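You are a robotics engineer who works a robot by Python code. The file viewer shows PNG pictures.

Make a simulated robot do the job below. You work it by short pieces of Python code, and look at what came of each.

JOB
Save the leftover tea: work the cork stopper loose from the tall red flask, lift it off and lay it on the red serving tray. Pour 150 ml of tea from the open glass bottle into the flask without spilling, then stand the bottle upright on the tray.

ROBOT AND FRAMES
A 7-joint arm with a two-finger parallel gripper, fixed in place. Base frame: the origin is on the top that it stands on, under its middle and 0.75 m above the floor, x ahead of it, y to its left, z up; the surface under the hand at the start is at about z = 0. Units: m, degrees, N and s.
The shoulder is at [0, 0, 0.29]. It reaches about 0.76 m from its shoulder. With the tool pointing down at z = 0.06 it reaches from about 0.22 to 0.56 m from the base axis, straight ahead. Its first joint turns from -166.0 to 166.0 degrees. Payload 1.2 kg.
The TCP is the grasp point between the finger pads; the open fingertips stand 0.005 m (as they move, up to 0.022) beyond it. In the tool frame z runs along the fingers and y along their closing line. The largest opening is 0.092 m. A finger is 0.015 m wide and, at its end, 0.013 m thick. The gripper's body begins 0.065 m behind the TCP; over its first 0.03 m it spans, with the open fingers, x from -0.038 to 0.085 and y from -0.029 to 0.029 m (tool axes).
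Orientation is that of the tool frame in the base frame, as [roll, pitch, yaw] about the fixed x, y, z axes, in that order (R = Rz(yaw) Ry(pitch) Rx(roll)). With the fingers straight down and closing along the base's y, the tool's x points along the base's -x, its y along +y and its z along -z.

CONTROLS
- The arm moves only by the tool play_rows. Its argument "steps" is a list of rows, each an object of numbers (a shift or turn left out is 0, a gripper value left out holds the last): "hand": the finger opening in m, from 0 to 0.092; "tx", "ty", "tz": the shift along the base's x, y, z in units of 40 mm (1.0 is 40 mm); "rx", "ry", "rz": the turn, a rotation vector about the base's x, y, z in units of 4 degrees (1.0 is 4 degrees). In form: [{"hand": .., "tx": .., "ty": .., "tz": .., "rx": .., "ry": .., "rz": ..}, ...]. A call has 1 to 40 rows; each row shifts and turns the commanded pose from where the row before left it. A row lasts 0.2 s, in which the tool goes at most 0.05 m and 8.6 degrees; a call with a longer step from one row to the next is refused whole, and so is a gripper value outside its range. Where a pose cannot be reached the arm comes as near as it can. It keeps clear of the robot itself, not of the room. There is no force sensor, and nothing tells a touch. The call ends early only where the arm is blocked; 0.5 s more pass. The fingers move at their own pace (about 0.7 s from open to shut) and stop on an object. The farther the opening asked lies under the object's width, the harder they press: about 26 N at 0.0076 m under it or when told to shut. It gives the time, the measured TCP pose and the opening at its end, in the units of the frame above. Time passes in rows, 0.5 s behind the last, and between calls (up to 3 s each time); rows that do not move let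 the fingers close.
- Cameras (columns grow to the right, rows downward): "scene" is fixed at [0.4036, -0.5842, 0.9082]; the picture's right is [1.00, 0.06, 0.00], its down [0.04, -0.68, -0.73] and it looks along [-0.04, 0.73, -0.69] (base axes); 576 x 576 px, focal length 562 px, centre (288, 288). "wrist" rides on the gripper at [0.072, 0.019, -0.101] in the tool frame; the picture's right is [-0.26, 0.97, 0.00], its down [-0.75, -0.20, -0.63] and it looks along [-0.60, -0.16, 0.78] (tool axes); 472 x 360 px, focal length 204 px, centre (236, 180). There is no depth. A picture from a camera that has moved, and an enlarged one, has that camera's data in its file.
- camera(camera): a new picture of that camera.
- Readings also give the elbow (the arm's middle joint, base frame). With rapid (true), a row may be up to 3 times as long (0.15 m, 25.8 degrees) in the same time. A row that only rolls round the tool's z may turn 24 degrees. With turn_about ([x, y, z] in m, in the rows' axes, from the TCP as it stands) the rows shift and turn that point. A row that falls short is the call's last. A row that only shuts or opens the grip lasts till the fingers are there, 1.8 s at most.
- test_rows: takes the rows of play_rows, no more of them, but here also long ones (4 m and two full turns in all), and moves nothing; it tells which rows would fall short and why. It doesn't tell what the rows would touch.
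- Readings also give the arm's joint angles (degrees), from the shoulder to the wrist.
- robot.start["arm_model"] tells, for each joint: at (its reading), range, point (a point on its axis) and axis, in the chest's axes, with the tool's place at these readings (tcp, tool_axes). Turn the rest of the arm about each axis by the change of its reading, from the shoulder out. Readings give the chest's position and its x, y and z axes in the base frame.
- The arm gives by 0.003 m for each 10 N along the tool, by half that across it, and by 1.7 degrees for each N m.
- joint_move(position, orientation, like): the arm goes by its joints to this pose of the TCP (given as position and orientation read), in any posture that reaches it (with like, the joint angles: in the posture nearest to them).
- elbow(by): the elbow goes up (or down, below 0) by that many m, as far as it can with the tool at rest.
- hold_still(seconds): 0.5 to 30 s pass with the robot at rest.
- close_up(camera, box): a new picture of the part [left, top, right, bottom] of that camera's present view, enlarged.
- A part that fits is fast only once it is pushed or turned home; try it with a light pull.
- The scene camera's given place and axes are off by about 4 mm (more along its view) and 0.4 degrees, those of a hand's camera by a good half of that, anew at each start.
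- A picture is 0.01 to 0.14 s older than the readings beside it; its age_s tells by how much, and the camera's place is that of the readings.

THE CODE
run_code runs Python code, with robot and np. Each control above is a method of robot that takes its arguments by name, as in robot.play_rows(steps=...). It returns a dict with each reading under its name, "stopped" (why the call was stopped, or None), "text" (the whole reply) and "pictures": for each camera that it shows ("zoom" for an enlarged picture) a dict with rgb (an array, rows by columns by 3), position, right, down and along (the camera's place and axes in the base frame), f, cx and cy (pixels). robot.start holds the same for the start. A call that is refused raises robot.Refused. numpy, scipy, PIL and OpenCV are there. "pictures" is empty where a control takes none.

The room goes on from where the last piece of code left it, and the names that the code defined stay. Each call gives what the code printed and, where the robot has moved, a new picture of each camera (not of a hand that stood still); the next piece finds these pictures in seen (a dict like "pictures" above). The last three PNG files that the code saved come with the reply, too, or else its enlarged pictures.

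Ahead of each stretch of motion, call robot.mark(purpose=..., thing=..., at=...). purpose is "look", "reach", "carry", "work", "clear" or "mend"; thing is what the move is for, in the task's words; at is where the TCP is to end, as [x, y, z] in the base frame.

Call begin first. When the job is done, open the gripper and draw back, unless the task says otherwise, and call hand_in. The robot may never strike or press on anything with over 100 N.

Request:
begin()

```text
The code runs in /workdir/runs/start0.
time: 0.0
position: [0.198, 0.1856, 0.486]
orientation: [-180.0, 0.0, 180.0]
finger_gap: 0.0918
joint angles: [-34.5, -2.0, 8.4, 76.5, 1.0, 105.5, 41.9]
elbow: [0.0153, 0.0144, 0.5817]
chest position: [0.0003, 0.0004, 0.2893]
chest axes: [[1.0, 0.0004, 0.0], [-0.0004, 1.0, 0.0], [0.0, 0.0, 1.0]]
at 0 s; pictures: scene, wrist
```

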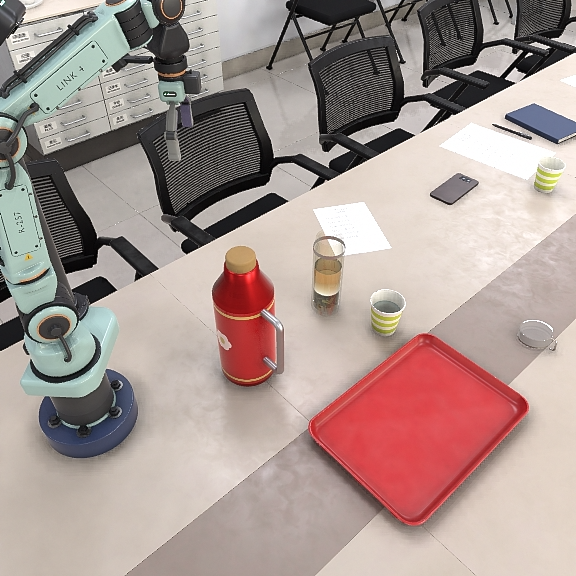

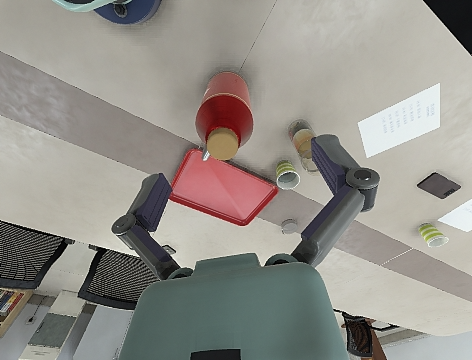

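```python
import json
from PIL import Image
s=robot.start
for k,v in s.items():
    if k!='pictures': print(k, v)
for k,p in s['pictures'].items():
    print(k,{a:b for a,b in p.items() if a!='rgb'})
def save(p,name,scale=1):
    im=Image.fromarray(np.asarray(p['rgb']).astype('uint8'))
    if scale!=1: im=im.resize((int(im.width*scale),int(im.height*scale)),Image.LANCZOS)
    im.save(name)
z1=robot.close_up(camera='scene',box=[170,230,330,390])
z2=robot.close_up(camera='scene',box=[280,225,380,325])
z3=robot.close_up(camera='wrist',box=[170,50,350,230])
for z in (z1,z2,z3): print({a:b for a,b in z['pictures']['zoom'].items() if a!='rgb'}, z['pictures']['zoom']['rgb'].shape)
```

```text
stopped None
text time: 0.0
position: [0.198, 0.1856, 0.486]
orientation: [-180.0, 0.0, 180.0]
finger_gap: 0.0918
joint angles: [-34.5, -2.0, 8.4, 76.5, 1.0, 105.5, 41.9]
elbow: [0.0153, 0.0144, 0.5817]
chest position: [0.0003, 0.0004, 0.2893]
chest axes: [[1.0, 0.0004, 0.0], [-0.0004, 1.0, 0.0], [0.0, 0.0, 1.0]]
time 0.0
position [0.198, 0.1856, 0.486]
orientation [-180.0, 0.0, 180.0]
finger_gap 0.0918
joint angles [-34.5, -2.0, 8.4, 76.5, 1.0, 105.5, 41.9]
elbow [0.0153, 0.0144, 0.5817]
chest position [0.0003, 0.0004, 0.2893]
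chest axes [[1.0, 0.0004, 0.0], [-0.0004, 1.0, 0.0], [0.0, 0.0, 1.0]]
arm_model {'at': [-34.52, -2.01, 8.42, 76.48, 1.04, 105.49, 41.91], 'range': [[-164.0, 164.0], [-84.0, 118.0], [-147.0, 147.0], [2.0, 147.0], [-84.0, 84.0], [-115.0, 115.0], [-172.0, 172.0]], 'point': [[0.0, 0.0, -0.1], [0.0, 0.0, 0.0], [-0.0025, -0.0017, 0.087], [0.0136, 0.0147, 0.2909], [0.1598, 0.1513, 0.3776], [0.1985, 0.1861, 0.392], [0.1985, 0.1861, 0.322]], 'axis': [[0.0, 0.0, -1.0], [-0.5667, 0.8239, 0.0], [-0.0289, -0.0199, 0.9994], [-0.6811, 0.7321, -0.0051], [0.1992, 0.1785, -0.9636], [-0.6683, 0.7439, -0.0003], [0.0005, 0.0, -1.0]], 'slides': [False, False, False, False, False, False, False], 'tcp': [0.1986, 0.1861, 0.196], 'tool_axes': [[-1.0, -0.0005, -0.0005], [-0.0005, 1.0, 0.0], [0.0005, 0.0, -1.0]]}
scene {'position': array([ 0.4036, -0.5842,  0.9082]), 'right': array([0.9983, 0.0576, 0.    ]), 'down': array([ 0.0395, -0.6849, -0.7276]), 'along': array([-0.0419,  0.7264, -0.686 ]), 'f': 562.3, 'cx': 288.0, 'cy': 288.0, 'age_s': 0.079}
wrist {'position': array([0.1268, 0.2071, 0.588 ]), 'right': array([0.2613, 0.9653, 0.0015]), 'down': array([ 0.7527, -0.2048,  0.6258]), 'along': array([ 0.6043, -0.1623, -0.78  ]), 'f': 204.5, 'cx': 236.0, 'cy': 180.0, 'age_s': 0.09}
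{'position': array([ 0.4036, -0.5842,  0.9082]), 'right': array([0.9983, 0.0576, 0.    ]), 'down': array([ 0.0395, -0.6849, -0.7276]), 'along': array([-0.0419,  0.7264, -0.686 ]), 'f': 2024.1, 'cx': 424.8, 'cy': 208.8, 'age_s': 0.079} (576, 576, 3)
{'position': array([ 0.4036, -0.5842,  0.9082]), 'right': array([0.9983, 0.0576, 0.    ]), 'down': array([ 0.0395, -0.6849, -0.7276]), 'along': array([-0.0419,  0.7264, -0.686 ]), 'f': 3238.6, 'cx': 46.1, 'cy': 362.9, 'age_s': 0.079} (576, 576, 3)
{'position': array([0.1268, 0.2071, 0.588 ]), 'right': array([0.2613, 0.9653, 0.0015]), 'down': array([ 0.7527, -0.2048,  0.6258]), 'along': array([ 0.6043, -0.1623, -0.78  ]), 'f': 409.0, 'cx': 188.0, 'cy': 260.0, 'age_s': 0.09} (360, 472, 3)
at 0 s; pictures: 002_zoom.png, 003_zoom.png, 004_zoom.png
```

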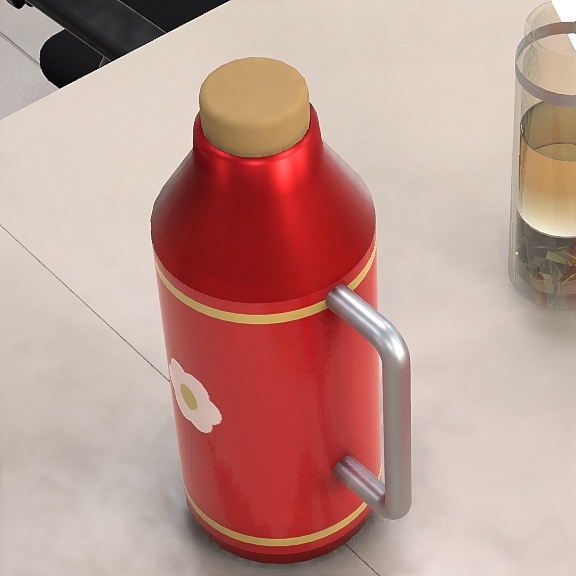

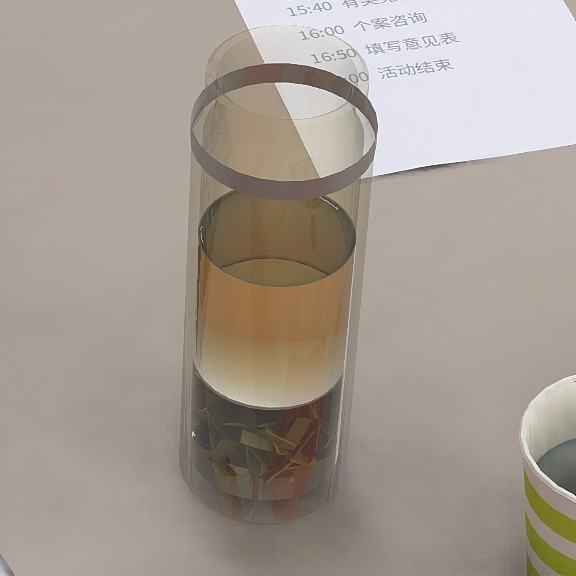

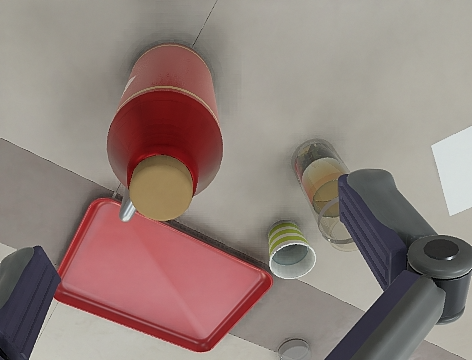

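```python
def ray(p,u,v):
    d=np.array(p['along'])+np.array(p['right'])*(u-p['cx'])/p['f']+np.array(p['down'])*(v-p['cy'])/p['f']
    return np.array(p['position']),d/np.linalg.norm(d)
def onz(p,u,v,z=0):
    o,d=ray(p,u,v); return o+d*(z-o[2])/d[2]
def proj(p,X):
    X=np.atleast_2d(X)-np.array(p['position'])
    w=X@np.array(p['along'])
    return np.stack([p['cx']+p['f']*(X@np.array(p['right']))/w,p['cy']+p['f']*(X@np.array(p['down']))/w],-1)
def tri(*obs):
    A=np.zeros((3,3));b=np.zeros(3)
    R=[ray(*o) for o in obs]
    for o,d in R:
        M=np.eye(3)-np.outer(d,d);A+=M;b+=M@o
    X=np.linalg.solve(A,b)
    return X,[np.linalg.norm(np.cross(X-o,d)) for o,d in R]
Z1=z1['pictures']['zoom'];Z2=z2['pictures']['zoom'];Z3=z3['pictures']['zoom']
S0=s['pictures']['scene'];W0=s['pictures']['wrist']
print('cork top',tri((Z1,254,91),(Z3,160,191)))
print('flask base',onz(Z1,277,500))
print('bottle base',onz(Z2,265,475))
print('bottle top',tri((Z2,287,72),(Z3,343,229)))
print('cup top',tri((S0,387.5,302),(Z3,292,260)))
for uv in [(424,333),(531,404),(415,528),(307,427)]: print(onz(S0,*uv,0.02))
Z4=robot.close_up(camera='scene',box=[290,320,540,540])['pictures']['zoom']
Z5=robot.close_up(camera='wrist',box=[275,110,355,190])['pictures']['zoom']
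Z6=robot.close_up(camera='wrist',box=[180,90,270,180])['pictures']['zoom']
```

```text
cork top (array([0.28038274, 0.14280281, 0.29317404]), [np.float64(0.0006390450306501569), np.float64(0.0006390450306501091)])
flask base [0.27826863 0.13215802 0.        ]
bottle base [0.4380072  0.31812742 0.        ]
bottle top (array([0.4335252 , 0.31212409, 0.20174877]), [np.float64(0.004317738585556604), np.float64(0.004317738585556661)])
cup top (array([0.56307048, 0.26118959, 0.08092426]), [np.float64(7.778117976628996e-06), np.float64(7.778117976922642e-06)])
[0.64552877 0.23393392 0.02      ]
[0.82604725 0.06381072 0.02      ]
[ 0.58224075 -0.18572873  0.02      ]
[ 0.4052379  -0.01073788  0.02      ]
at 0 s; pictures: 005_zoom.png, 006_zoom.png, 007_zoom.png
```

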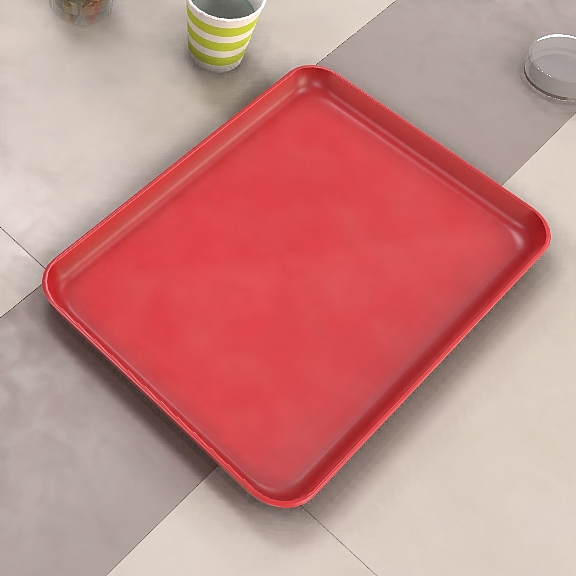

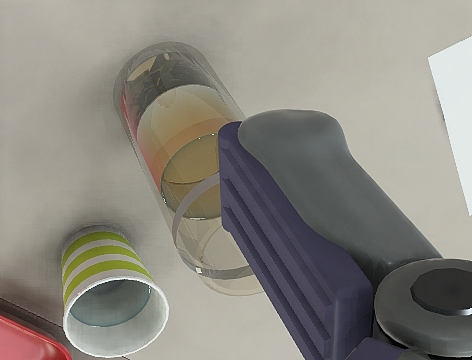

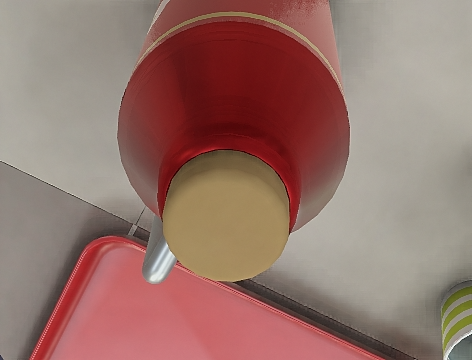

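```python
from PIL import ImageDraw, ImageOps
def crop(p,box,scale,name,circles=(),pts=(),grid=0,enh=False):
    im=Image.fromarray(np.asarray(p['rgb']).astype('uint8')).crop(box)
    if enh: im=ImageOps.autocontrast(im,cutoff=0.5)
    im=im.resize((int(im.width*scale),int(im.height*scale)),Image.BICUBIC)
    d=ImageDraw.Draw(im)
    if grid:
        for u in range((box[0]//grid+1)*grid,box[2],grid):
            d.line([((u-box[0])*scale,0),((u-box[0])*scale,8)],fill=(0,0,255)); d.text(((u-box[0])*scale+2,8),str(u),fill=(0,0,255))
        for v in range((box[1]//grid+1)*grid,box[3],grid):
            d.line([(0,(v-box[1])*scale),(8,(v-box[1])*scale)],fill=(0,0,255)); d.text((10,(v-box[1])*scale-4),str(v),fill=(0,0,255))
    for c in circles:
        X=c if isinstance(c,np.ndarray) else circ(*c)
        for u,v in proj(p,X):
            x,y=(u-box[0])*scale,(v-box[1])*scale
            d.ellipse([x-1,y-1,x+1,y+1],fill=(0,255,0))
    for X in pts:
        u,v=proj(p,X)[0];x,y=(u-box[0])*scale,(v-box[1])*scale
        d.line([(x-5,y),(x+5,y)],fill=(0,255,255));d.line([(x,y-5),(x,y+5)],fill=(0,255,255))
    im.save(name)
def circ(x,y,z,r,n=48):
    a=np.linspace(0,2*np.pi,n,endpoint=False)
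    return np.stack([x+r*np.cos(a),y+r*np.sin(a),np.full(n,z)],-1)
crop(Z2,(160,10,410,300),4,'a.png',grid=20,enh=True)
crop(Z2,(150,280,400,540),4,'b.png',grid=20,enh=True)
crop(Z5,(90,20,290,310),3.5,'c.png',grid=20,enh=True)
```

```text
at 0 s; pictures: a.png, b.png, c.png
```

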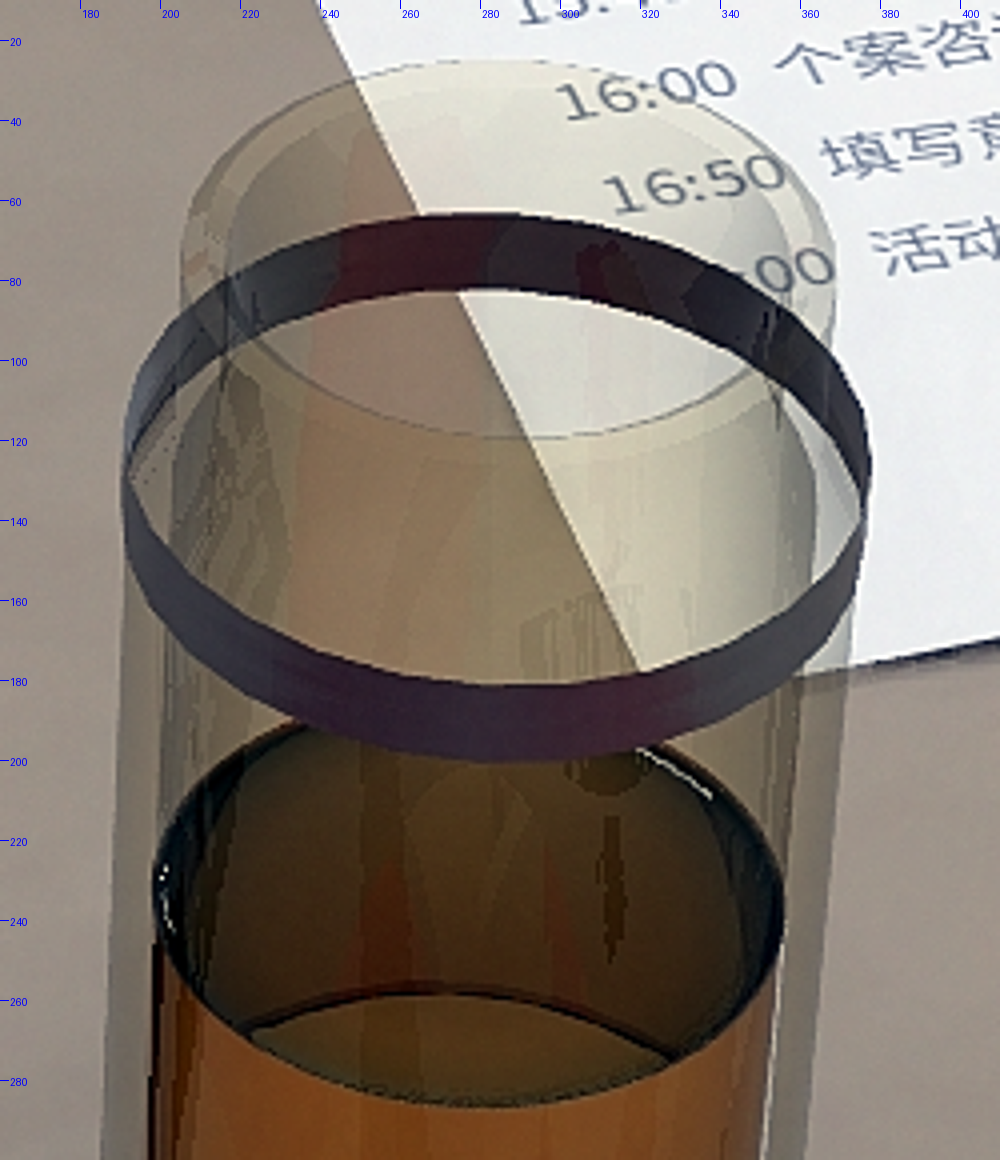

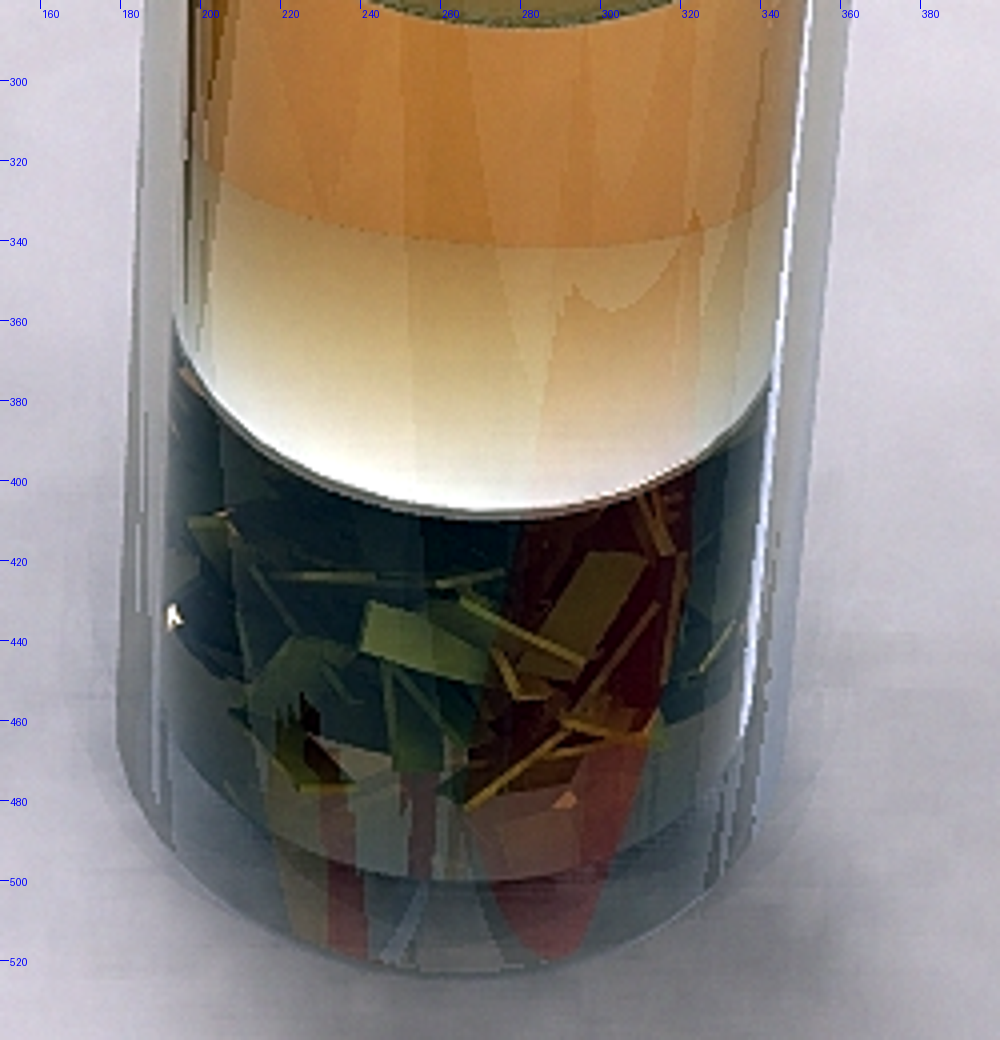

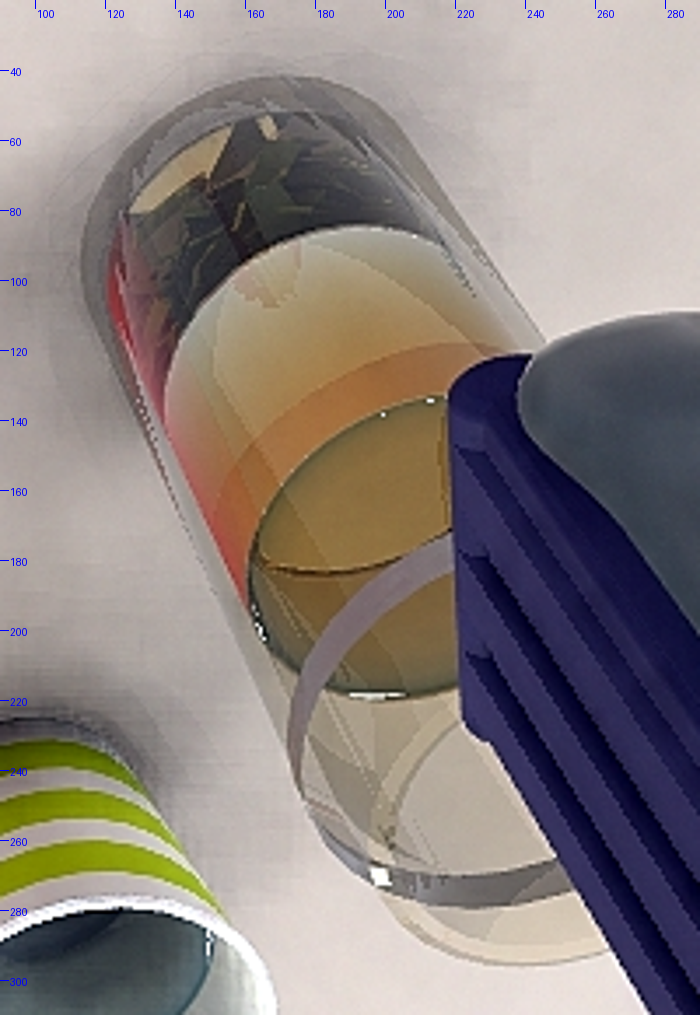

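```python
from scipy.optimize import least_squares
def cres(p,pts,x,y,z,r):
    out=[]
    P=proj(p,circ(x,y,z,r,720))
    c=P.mean(0)
    for q in pts:
        d=np.linalg.norm(P-q,axis=1);i=d.argmin()
        t=P[(i+1)%720]-P[i-1];t/=np.linalg.norm(t);n=np.array([t[1],-t[0]])
        if n@(P[i]-c)<0:n=-n
        out.append(n@(q-P[i]))
    return np.array(out)
A=lambda L:np.array([[160+x/4,10+y/4] for x,y in L])
B=lambda L:np.array([[150+x/4,280+y/4] for x,y in L])
C=lambda L:np.array([[90+x/3.5,20+y/3.5] for x,y in L])
obs={
'base':[(Z2,B([(117,740),(175,850),(300,945),(460,978),(600,955),(720,880),(775,810)])),(Z5,C([(82,250),(110,175),(190,103),(280,76),(360,95)]))],
'floor':[(Z2,B([(175,330),(230,425),(340,490),(490,517),(620,495),(720,440),(770,375)])),(Z5,C([(165,410),(190,325),(260,255),(360,226),(440,243)]))],
'level':[(Z2,A([(153,890),(200,790),(290,722),(660,750),(750,830),(784,920),(740,1020),(620,1088),(490,1107),(350,1088),(220,1015)])),(Z5,C([(247,580),(275,490),(350,423),(440,394),(270,650),(330,690),(390,700),(455,688)]))],
'bandtop':[(Z2,A([(125,430),(200,297),(340,230),(480,212),(640,236),(790,315),(868,440),(790,613),(640,670),(500,685),(350,665),(220,612)])),(Z5,C([(300,740),(345,650),(450,570),(350,850),(420,875),(490,876)]))],
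'lip':[(Z2,A([(181,255),(230,150),(350,80),(490,59),(660,90),(780,162),(836,265)])),(Z5,C([(385,905),(440,948),(520,966),(600,950)]))],
'lipin':[(Z2,A([(228,250),(300,140),(500,85),(730,160),(790,260)]))],
'innerbot':[(Z2,B([(175,745),(290,845),(480,882),(620,855),(720,785)]))],
}
keys=list(obs)
def f(v,use=(0,1)):
    r=[]
    for i,k in enumerate(keys):
        for j,(p,pts) in enumerate(obs[k]):
            z,rr=v[2+2*i],v[3+2*i]
            if j==0: r+=list(cres(p,pts,v[0],v[1],z,rr)/p['f']*1.15*1000)
            else: r+=list(cres(p,pts,v[0]+v[-2],v[1]+v[-1],z,rr)/p['f']*.5*1000)
    r.append(v[2]*3000)
    return np.array(r)
v0=[.437,.318,0,.033,.055,.028,.12,.028,.17,.033,.19,.029,.19,.025,.01,.028,0,0]
R=least_squares(f,v0,diff_step=None,x_scale=.01)
v=R.x;print(v[:2],v[-2:],np.std(R.fun))
for i,k in enumerate(keys):print(k,v[2+2*i:4+2*i].round(4))
crop(Z2,(150,10,410,540),2,'a.png',circles=[(v[0],v[1],v[2+2*i],v[3+2*i]) for i in range(len(keys))])
crop(Z5,(90,20,290,310),3.5,'c.png',circles=[(v[0]+v[-2],v[1]+v[-1],v[2+2*i],v[3+2*i]) for i in range(len(keys))])
crop(Z1,(140,40,420,340),3.5,'b.png',grid=20)
```

```text
[0.43682137 0.32463785] [ 0.003461   -0.00200675] 0.5964247921741748
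base [-0.      0.0327]
floor [0.0582 0.0292]
level [0.12   0.0292]
bandtop [0.173  0.0329]
lip [0.1948 0.0293]
lipin [0.195  0.0249]
innerbot [0.0095 0.0301]
at 0 s; pictures: a.png, c.png, b.png
```

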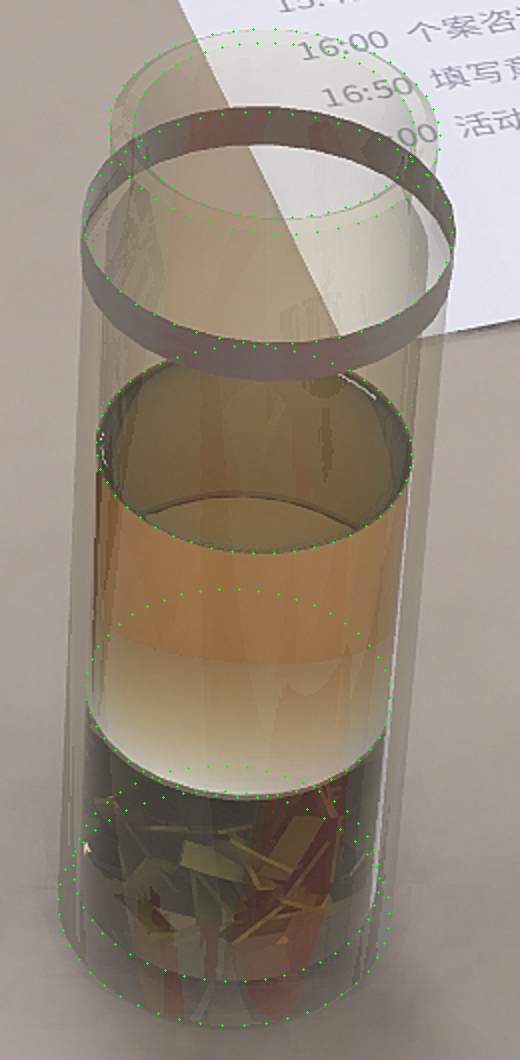

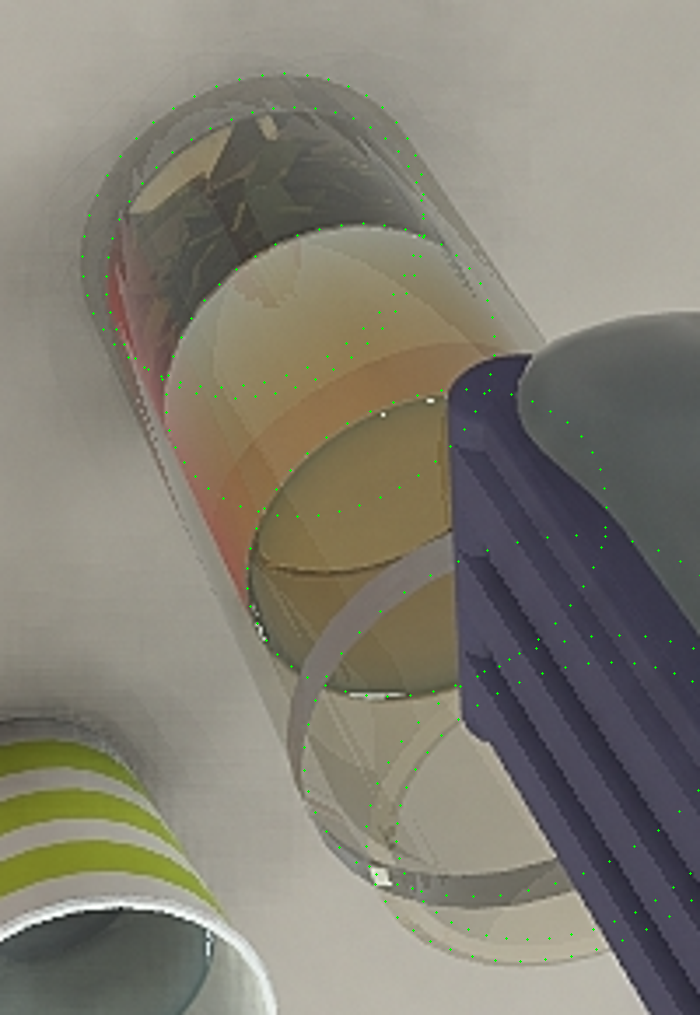

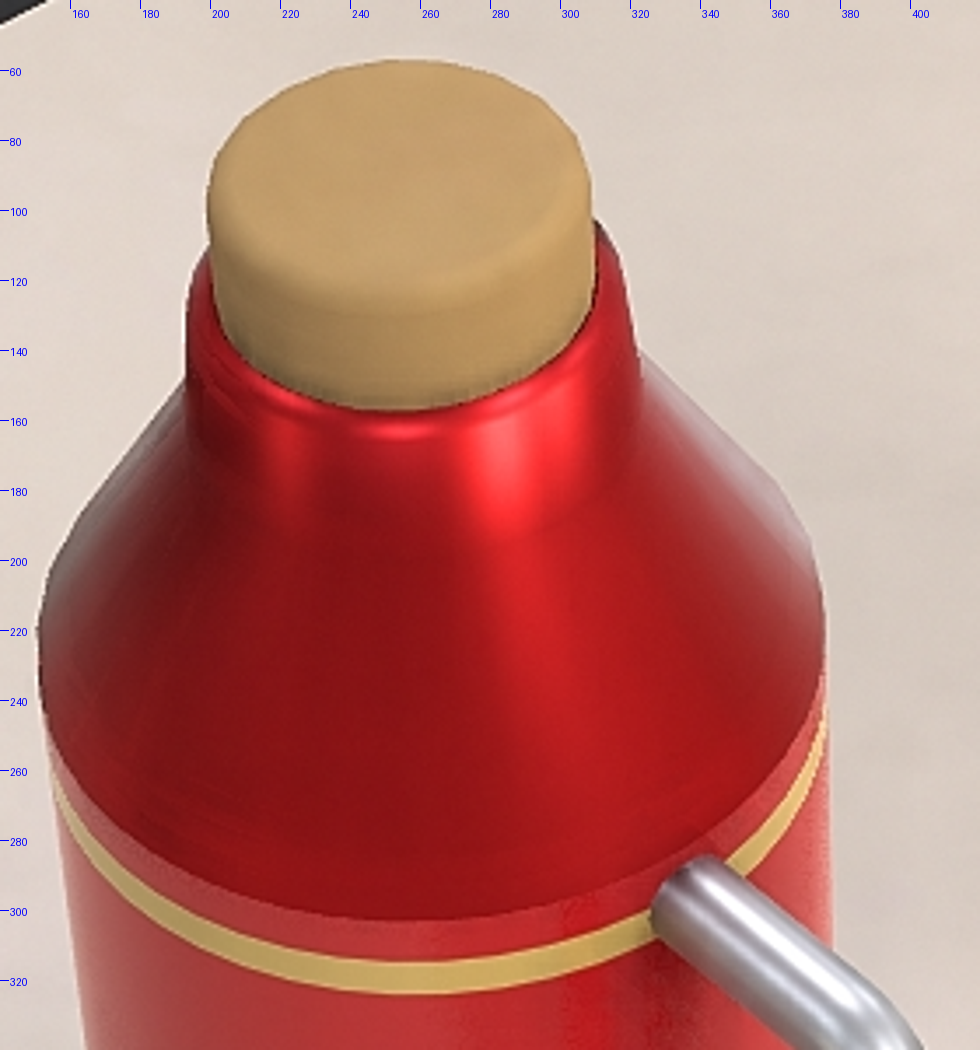

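```python
bot=v.copy()
D=lambda L:np.array([[140+x/3.5,40+y/3.5] for x,y in L])
crop(Z6,(100,0,370,300),3.5,'a.png',grid=20)
crop(Z1,(160,440,430,576),3.5,'b.png',grid=20)
crop(Z3,(90,30,240,130),6,'c.png',grid=20)
```

```text
at 0 s; pictures: a.png, b.png, c.png
```

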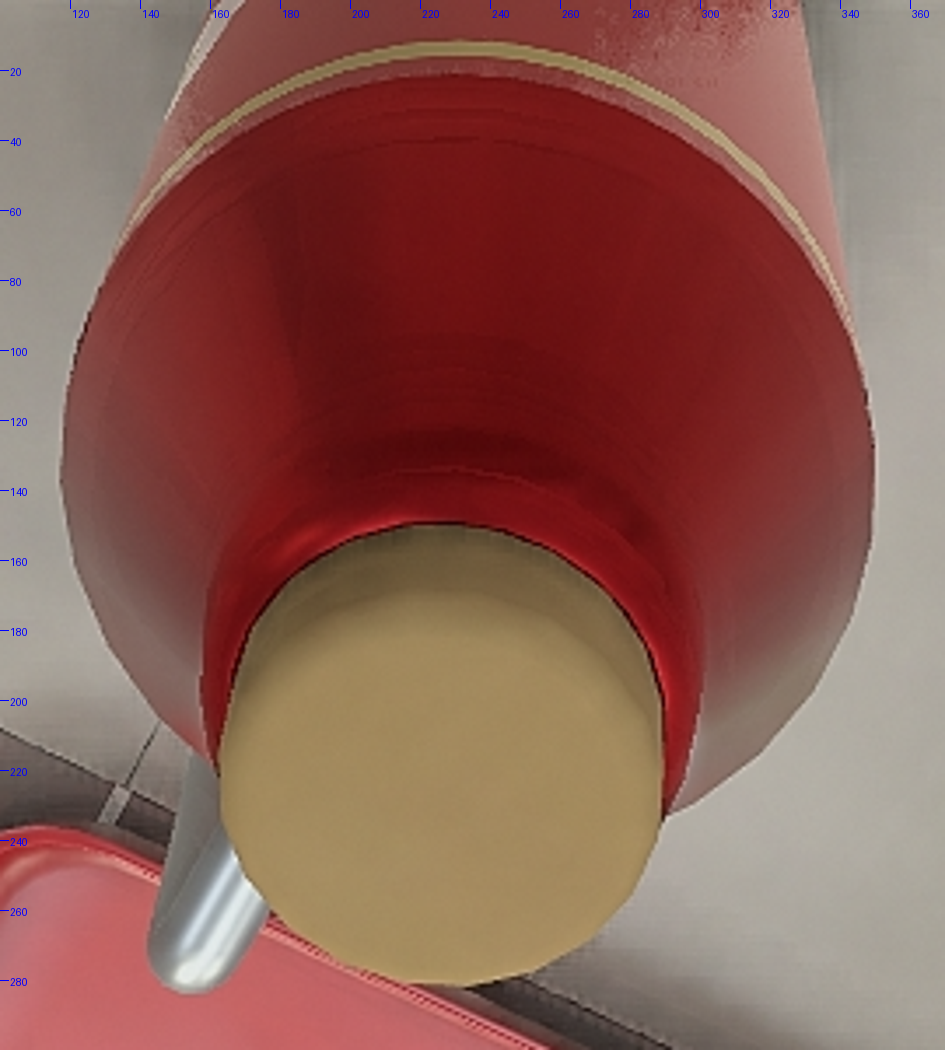

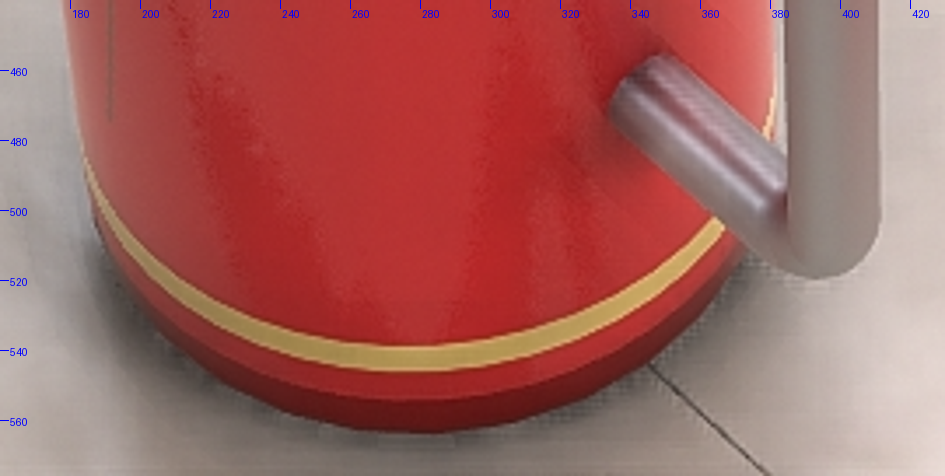

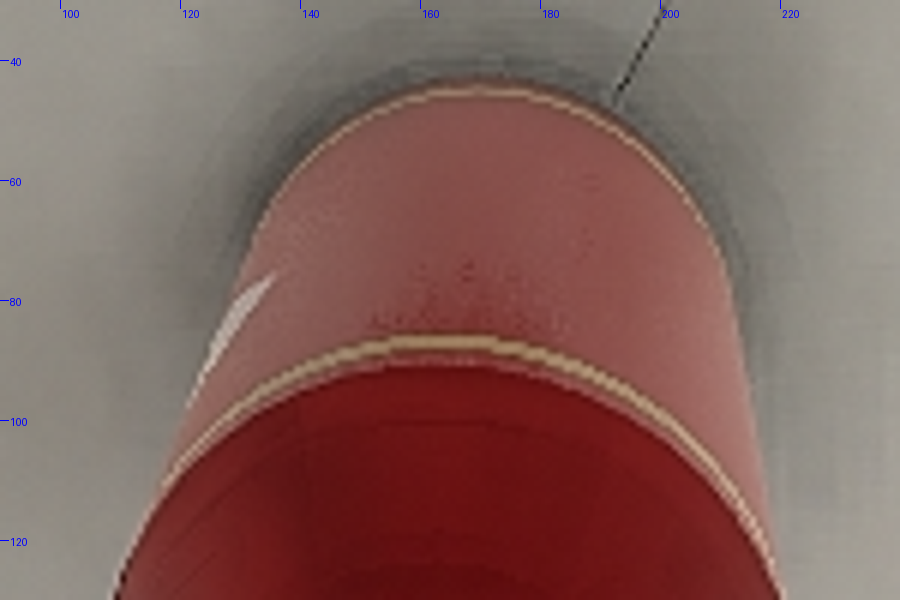

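```python
E=lambda L:np.array([[100+x/3.5,y/3.5] for x,y in L])
F=lambda L:np.array([[160+x/3.5,440+y/3.5] for x,y in L])
G=lambda L:np.array([[90+x/6,30+y/6] for x,y in L])
obs2={
'base':[(Z1,F([(150,325),(250,398),(410,433),(560,408),(670,340)]))],
'ring0':[(Z1,F([(88,170),(160,272),(280,338),(410,358),(560,335),(660,280),(770,120)])),(Z3,G([(300,168),(390,107),(480,91),(580,112),(680,192)]))],
'shoulder':[(Z1,D([(45,710),(110,820),(250,897),(410,921),(560,897),(750,805),(822,680)])),(Z6,E([(85,320),(180,180),(320,95),(460,73),(600,100),(760,205),(855,350)]))],
'corkbot':[(Z1,D([(218,320),(280,378),(400,411),(510,384),(585,315)])),(Z6,E([(236,680),(290,580),(440,522),(570,562),(652,660)]))],
'corktop':[(Z1,D([(215,160),(246,117),(330,71),(410,59),(495,74),(575,135)])),(Z6,E([(222,820),(270,918),(370,977),(460,988),(560,962),(640,880)]))],
}
keys2=list(obs2)
def f2(v):
    r=[]
    for i,k in enumerate(keys2):
        for j,(p,pts) in enumerate(obs2[k]):
            z,rr=v[2+2*i],v[3+2*i]
            if j==0: r+=list(cres(p,pts,v[0],v[1],z,rr)/p['f']*1.0*1000)
            else: r+=list(cres(p,pts,v[0]+v[-2],v[1]+v[-1],z,rr)/p['f']*.4*1000)
    r.append(v[2]*1000)
    return np.array(r)
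R=least_squares(f2,[.279,.14,0,.054,.02,.056,.2,.056,.27,.026,.293,.026,0,0],x_scale=.01)
v=R.x;print(v[:2],v[-2:],np.std(R.fun))
for i,k in enumerate(keys2):print(k,v[2+2*i:4+2*i].round(4))
fl=v.copy()
crop(Z1,(140,40,430,576),2,'a.png',circles=[(v[0],v[1],v[2+2*i],v[3+2*i]) for i in range(len(keys2))])
crop(Z6,(100,0,370,300),3,'c.png',circles=[(v[0]+v[-2],v[1]+v[-1],v[2+2*i],v[3+2*i]) for i in range(len(keys2))])
print('handle top corner',tri((Z1,397,352),(Z6,155,272)))
print('tray', tri((Z4,310,66),(Z3,273,280)),tri((Z4,43,280),(Z3,95,199)))
am=s['arm_model']
print([m for m in dir(robot) if not m.startswith('_')])
```

```text
[0.2812423 0.1406019] [0.00056992 0.00205714] 0.3056233333823338
base [0.0002 0.0531]
ring0 [0.0239 0.0564]
shoulder [0.2103 0.0564]
corkbot [0.2772 0.026 ]
corktop [0.2953 0.0257]
handle top corner (array([0.35233387, 0.07285269, 0.19260011]), [np.float64(1.9886473706099102e-05), np.float64(1.988647370609825e-05)])
tray (array([0.64589202, 0.22751156, 0.02678207]), [np.float64(0.0015907556247030412), np.float64(0.001590755624703053)]) (array([ 0.40604326, -0.01688388,  0.02904887]), [np.float64(0.00244983025724376), np.float64(0.002449830257243674)])
['Refused', 'start']
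at 0 s; pictures: a.png, c.png
```

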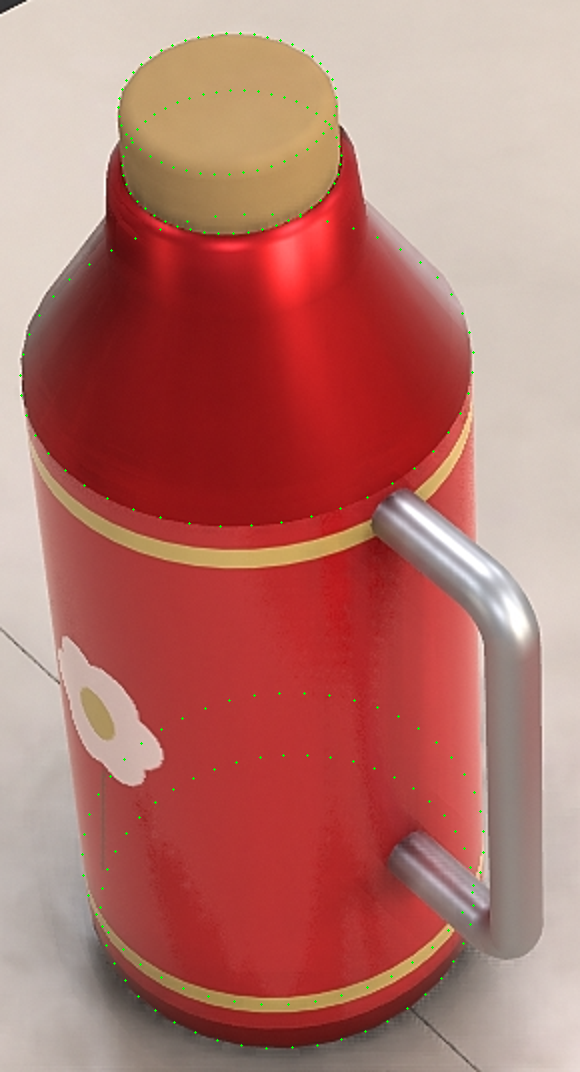

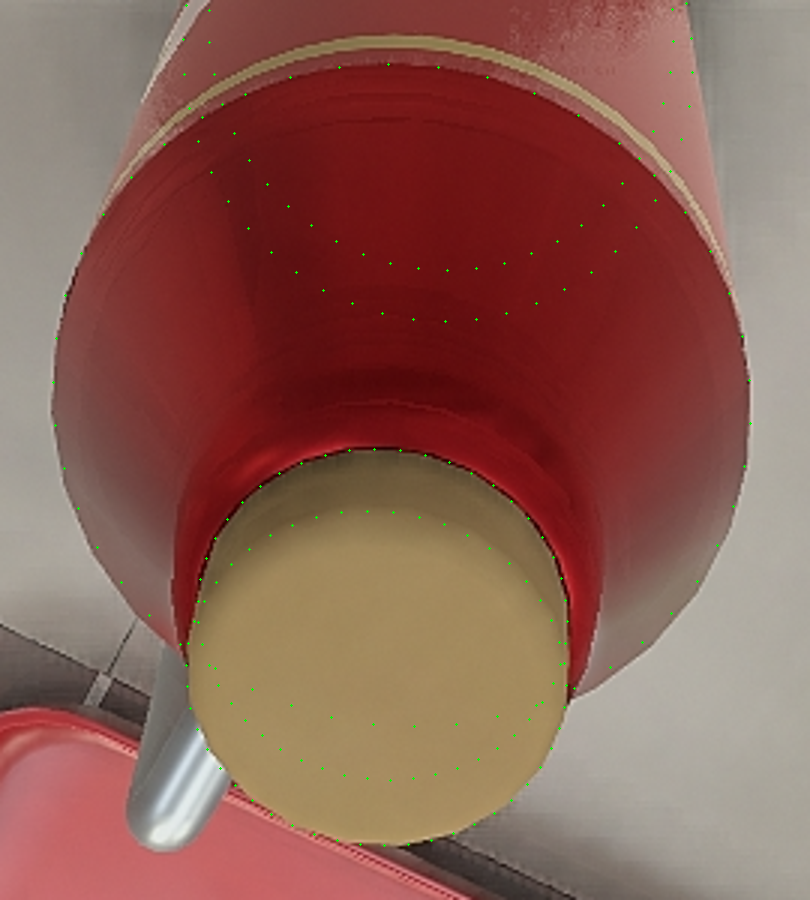

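```python
from scipy.spatial.transform import Rotation as Rot
q0=np.array(am['at']);PT=np.array(am['point'])+[0,0,0.29];AX=np.array(am['axis']);AX/=np.linalg.norm(AX,axis=1)[:,None]
RNG=np.array(am['range']);T0=np.array(am['tcp'])+[0,0,.29];R0=np.array(am['tool_axes']).T
def fk(q,all=False):
    R=np.eye(3);t=np.zeros(3);P=[]
    for i in range(7):
        P.append(R@PT[i]+t)
        Ri=Rot.from_rotvec(AX[i]*np.radians(q[i]-q0[i])).as_matrix()
        t=t+R@(PT[i]-Ri@PT[i]);R=R@Ri
    if all: return R@T0+t,R@R0,np.array(P)
    return R@T0+t,R@R0
mid=RNG.mean(1);half=(RNG[:,1]-RNG[:,0])/2
def ik(p,R,qi,w=0.002):
    def f(q):
        a,b=fk(q)
        return np.r_[(a-p)*10,Rot.from_matrix(b@R.T).as_rotvec()*2,w*((q-mid)/half)**3]
    r=least_squares(f,np.clip(qi,RNG[:,0]+.1,RNG[:,1]-.1),bounds=(RNG[:,0],RNG[:,1]),x_scale=50,max_nfev=80)
    return r.x,np.linalg.norm(r.fun[:6])
def Rz(a):return Rot.from_euler('z',a,degrees=True).as_matrix()
def Ry(a):return Rot.from_euler('y',a,degrees=True).as_matrix()
def Rx(a):return Rot.from_euler('x',a,degrees=True).as_matrix()
Rdown=np.diag([-1.,1,-1])
def side(phi,pitch=0,camup=False,tilt=0):
    # tool z at azimuth phi, pitched down by pitch; tilt>0 leans the bottle's top to the right of the approach
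    R=Ry(-90+pitch)@Rdown
    if camup:R=R@Rz(180)
    return Rz(phi)@Rx(tilt)@R
np.set_printoptions(precision=4,suppress=True,linewidth=150)
FL=np.array([0.2815,0.142]);BT=np.array([0.4385,0.3235])
for camup in (False,True):
  for pitch in (0,20):
    print('camup',camup,'pitch',pitch)
    for phi in (10,-10,-30):
        qi=np.array([-50,30,0,90,0,0,0 if not camup else 120.])
        best=min([ik(np.r_[BT,.115],side(phi,pitch,camup),np.r_[qi[:4],a,b,c]) for a,b,c in ((40,-40,0),(-40,-40,0),(40,40,100),(-40,40,-100),(40,-40,150),(-40,-40,-150))],key=lambda t:t[1]+1e-3*np.abs((t[0]-mid)/half).max())
        print(' grasp',phi,best[0].round(0),round(best[1],4))
        q=best[0]
        for tilt in (0,45,90):
            m=Rz(phi)@[0,-1,0]
            p=np.r_[FL-m[:2]*0.085,0.32]
            q,e=ik(p,side(phi,pitch,camup,tilt),q);print('    pour',tilt,q.round(0),round(e,4))
# fingertip in tool frame
def totool(p,pos,R):
    o=dict(p);o['position']=R.T@(np.array(p['position'])-pos)
    for k in('right','down','along'):o[k]=R.T@np.array(p[k])
    return o
Zt=totool(Z5,np.array(s['position']),Rdown)
for uv in [(219,130),(222,226)]:
    o,d=ray(Zt,*uv);print(o+d*(0.046-o[1])/d[1],o+d*(0.0075-o[0])/d[0],o+d*(-0.0075-o[0])/d[0])
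```

```text
camup False pitch 0
 grasp 10 [-75.  81. -26.  92.  61. -26.  82.] 0.0
    pour 0 [-139.   83.  -96.  147.   -0.  -17.   80.] 0.0752
    pour 45 [-139.   83.  -96.  147.   -0.  -17.  125.] 0.075
    pour 90 [-139.   83.  -96.  147.   -0.  -17.  170.] 0.0749
 grasp -10 [-77.  87. -28.  72.  62.   6.  71.] 0.0
    pour 0 [-119.   46.  -54.  132.   55.    5.   76.] 0.0
    pour 45 [-117.   44.  -51.  132.   57.    5.  121.] 0.0
    pour 90 [-111.   40.  -42.  131.   64.    4.  165.] 0.0001
 grasp -30 [-77. 105. -59.  40.  51.  57.  67.] 0.0
    pour 0 [-112.   60.  -63.  114.   46.   29.   70.] 0.0
    pour 45 [-111.   58.  -59.  113.   50.   28.  114.] 0.0
    pour 90 [-104.   51.  -46.  112.   63.   24.  155.] 0.0
camup False pitch 20
 grasp 10 [-67.  63. -18.  99.  40. -25.  57.] 0.0
    pour 0 [-87.   5.  -8. 144.  61.  -6.  53.] 0.0
    pour 45 [-145.   41. -105.  147.   -0.  -23.   88.] 0.2104
    pour 90 [-132.   65.  -95.  147.   -0.  -39.  154.] 0.482
 grasp -10 [-74.  71. -25.  82.  45.   7.  65.] 0.0
    pour 0 [-112.   22.  -44.  127.   55.   12.   57.] 0.0
    pour 45 [-108.   17.  -38.  140.   57.   -9.  106.] 0.0
    pour 90 [-127.   51.  -70.  147.   39.  -26.  172.] 0.0
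 grasp -30 [-75.  85. -37.  54.  48.  43.  63.] 0.0
    pour 0 [-108.   40.  -56.  111.   47.   33.   59.] 0.0
    pour 45 [-110.   33.  -51.  124.   51.   12.  108.] 0.0
    pour 90 [-101.   38.  -36.  131.   67.   -3.  164.] 0.0
camup True pitch 0
 grasp 10 [-76.  82. -27.  92.  60. -25. -97.] 0.0
    pour 0 [-139.   83.  -96.  147.   -0.  -17. -100.] 0.0751
    pour 45 [-139.   83.  -96.  147.   -0.  -17.  -55.] 0.0753
    pour 90 [-139.   83.  -96.  147.   -0.  -17.  -10.] 0.0754
 grasp -10 [ -80.   88.  -33.   73.   58.    9. -106.] 0.0
    pour 0 [-119.   46.  -54.  132.   55.    5. -104.] 0.0
    pour 45 [-120.   47.  -56.  132.   53.    5.  -59.] 0.0
    pour 90 [-120.   47.  -56.  132.   52.    5.  -14.] 0.0
 grasp -30 [ -79.  105.  -62.   44.   44.   58. -107.] 0.0
    pour 0 [-114.   62.  -66.  114.   42.   30. -109.] 0.0
    pour 45 [-113.   60.  -64.  114.   45.   29.  -65.] 0.0
    pour 90 [-113.   60.  -64.  114.   45.   29.  -20.] 0.0
camup True pitch 20
 grasp 10 [ -82.   72.  -42.  100.   24.  -19. -109.] 0.0
    pour 0 [ -95.    5.  -17.  144.   60.   -6. -127.] 0.0
    pour 45 [-145.   41. -105.  147.   -0.  -23.  -93.] 0.2104
    pour 90 [-132.   65.  -95.  147.   -0.  -39.  -26.] 0.4824
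 grasp -10 [ -83.   76.  -42.   84.   29.   13. -105.] 0.0
    pour 0 [-114.   23.  -47.  127.   53.   12. -123.] 0.0
    pour 45 [-108.   17.  -39.  140.   57.   -9.  -74.] 0.0
    pour 90 [-118.   40.  -56.  147.   55.  -25.   -7.] 0.0
 grasp -30 [ -79.   86.  -49.   59.   30.   48. -103.] 0.0
    pour 0 [-113.   45.  -66.  111.   37.   35. -118.] 0.0
    pour 45 [-114.   36.  -57.  124.   47.   12.  -71.] 0.0
    pour 90 [-115.   48.  -59.  131.   49.   -0.  -14.] 0.0
[ 0.0137  0.046  -0.0072] [0.0075 0.0486 0.003 ] [-0.0075  0.055   0.0277]
[-0.0002  0.046  -0.0066] [ 0.0075  0.0434 -0.0169] [-0.0075  0.0485  0.0032]
at 0 s; pictures: none, as the robot has not moved
```

```python
from scipy.interpolate import CubicSpline, PchipInterpolator
from scipy.spatial.transform import Slerp, RotationSpline
cmd={'p':np.array([0.198,0.1856,0.486]),'R':Rdown.copy()}
def rows_from(poses,hands=None,start=None):
    p,R=(cmd['p'],cmd['R']) if start is None else start
    rows=[]
    for i,(p2,R2) in enumerate(poses):
        t=(np.array(p2)-p)/0.04;r=np.degrees(Rot.from_matrix(R2@R.T).as_rotvec())/4
        row=dict(tx=float(t[0]),ty=float(t[1]),tz=float(t[2]),rx=float(r[0]),ry=float(r[1]),rz=float(r[2]))
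        if hands is not None:
            h=hands[i] if hasattr(hands,'__len__') else hands
            if h is not None: row['hand']=float(h)
        rows.append(row);p,R=np.array(p2),R2
    return rows
def ease(n):
    t=np.arange(1,n+1)/n
    return 0.5-0.5*np.cos(np.pi*t)
def path(wps,n,start=None,ts=None):
    P=[(cmd['p'],cmd['R']) if start is None else start]+[(np.array(a,float),b) for a,b in wps]
    if ts is None:
        d=[max(np.linalg.norm(P[i+1][0]-P[i][0])/0.05,np.degrees(Rot.from_matrix(P[i+1][1]@P[i][1].T).magnitude())/8.6,1e-3) for i in range(len(P)-1)]
        ts=np.r_[0,np.cumsum(d)]/sum(d)
    pos=PchipInterpolator(ts,np.array([a for a,b in P]));sl=Slerp(ts,Rot.from_matrix(np.array([b for a,b in P])))
    return [(pos(t),sl(min(t,ts[-1])).as_matrix()) for t in ease(n)]
def meas(r): return np.array(r['position']),Rot.from_euler('xyz',r['orientation'],degrees=True).as_matrix()
def play(poses,hands=None):
    global last
    rows=rows_from(poses,hands)
    last=robot.play_rows(steps=rows)
    cmd['p'],cmd['R']=np.array(poses[-1][0]),poses[-1][1]
    p,R=meas(last)
    print('t',last['time'],'stopped',last['stopped'],'pos',p,'err',(p-cmd['p']),'rot err',np.degrees(Rot.from_matrix(R@cmd['R'].T).as_rotvec()).round(2),'gap',last['finger_gap'],'q',last['joint angles'])
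    return last
def test(poses,start=None):
    r=robot.test_rows(steps=rows_from(poses,start=start));print(r['text']);return r
HZ=robot.close_up(camera='scene',box=[110,0,280,170])['pictures']['zoom']
P=path([([FL[0],FL[1],0.335],Rdown)],8)
test(P)
robot.mark(purpose='reach',thing='cork stopper',at=[FL[0],FL[1],0.298])
r=play(P,0.068)
print(r.keys())
Wz=robot.close_up(camera='wrist',box=[110,80,350,263])['pictures']['zoom']
Sz=robot.close_up(camera='scene',box=[190,180,290,280])['pictures']['zoom']
```

```text
every row is in reach
t 2.1 stopped None pos [0.2827 0.1414 0.3339] err [ 0.0012 -0.0006 -0.0011] rot err [-0.  0. -0.] gap 0.0683 q [-28.9, 3.8, -2.5, 102.6, -0.6, 73.6, 27.0]
dict_keys(['stopped', 'text', 'time', 'position', 'orientation', 'finger_gap', 'joint angles', 'elbow', "joints allow a turn about the tool's z of", 'chest position', 'chest axes', 'pictures'])
at 2 s; pictures: scene, wrist, 008_zoom.png, 011_zoom.png, 012_zoom.png
```

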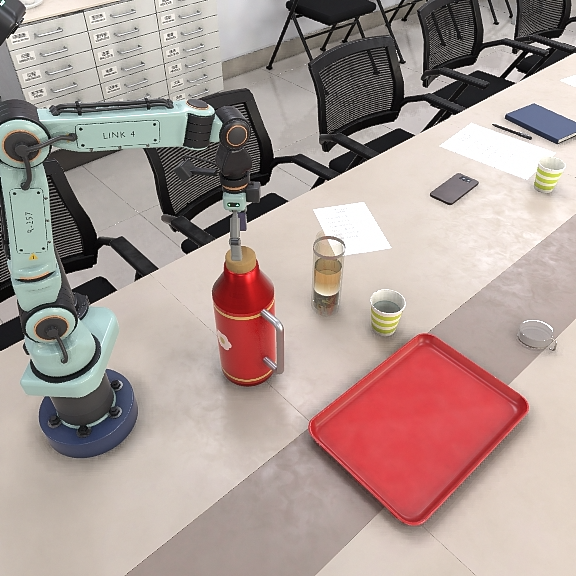

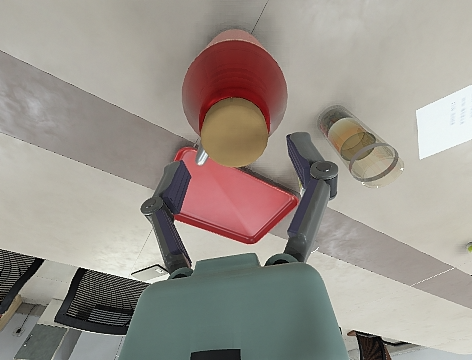

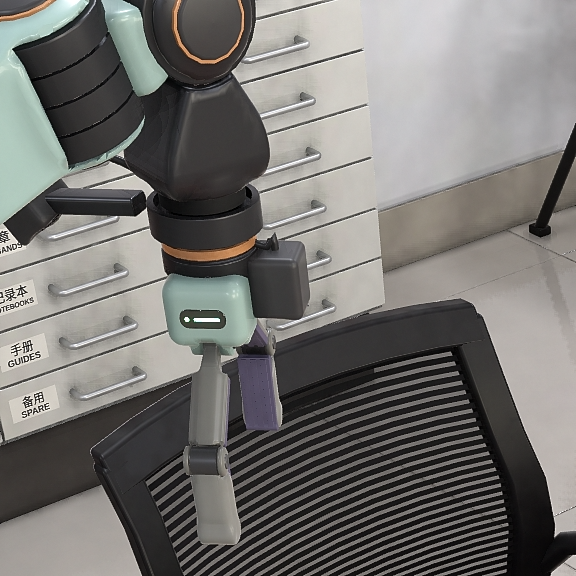

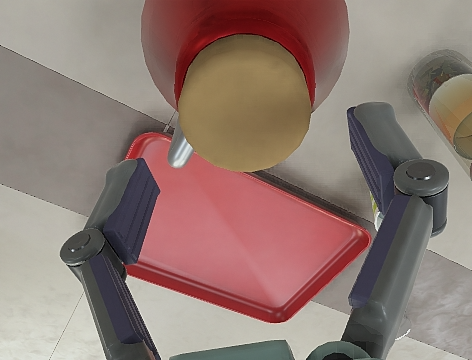

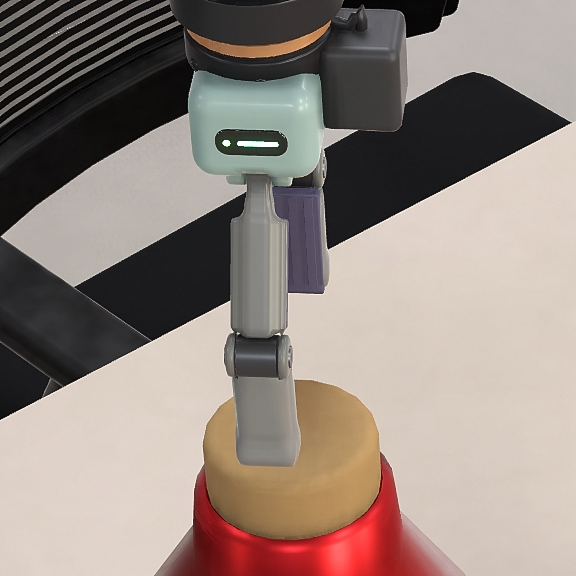

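```python
W1=seen['wrist'];S1=seen['scene']
Wb=robot.close_up(camera='wrist',box=[305,95,420,195])['pictures']['zoom'];WB1=Wb
p1,R1=meas(r)
crop(Wz,(90,20,440,290),3,'a.png',grid=20,circles=[(FL[0],FL[1],.2953,.0257),(FL[0],FL[1],.2772,.026)],
  pts=[p1+R1@[sx*0.0075,sy*0.0365,0.013] for sx in(1,-1) for sy in (1,-1)])
crop(Sz,(180,160,420,560),2.5,'b.png',grid=20,circles=[(FL[0],FL[1],.2953,.0257),(FL[0],FL[1],.2772,.026)],
  pts=[p1+R1@[sx*0.0075,sy*0.0365,0.013] for sx in(1,-1) for sy in (1,-1)])
crop(Wb,(0,0,472,360),2,'c.png',grid=20,circles=[(BT[0],BT[1],bot[2+2*i],bot[3+2*i]) for i in range(6)])
print(r['text'])
```

```text
time: 2.1
position: [0.2827, 0.1414, 0.3339]
orientation: [-180.0, 0.0, 180.0]
finger_gap: 0.0683
joint angles: [-28.9, 3.8, -2.5, 102.6, -0.6, 73.6, 27.0]
elbow: [0.0427, 0.0229, 0.5763]
joints allow a turn about the tool's z of: [140.0, -200.0]
chest position: [0.0003, 0.0004, 0.2893]
chest axes: [[1.0, 0.0, 0.0], [0.0, 1.0, 0.0], [0.0, 0.0, 1.0]]
at 2 s; pictures: a.png, b.png, c.png
```

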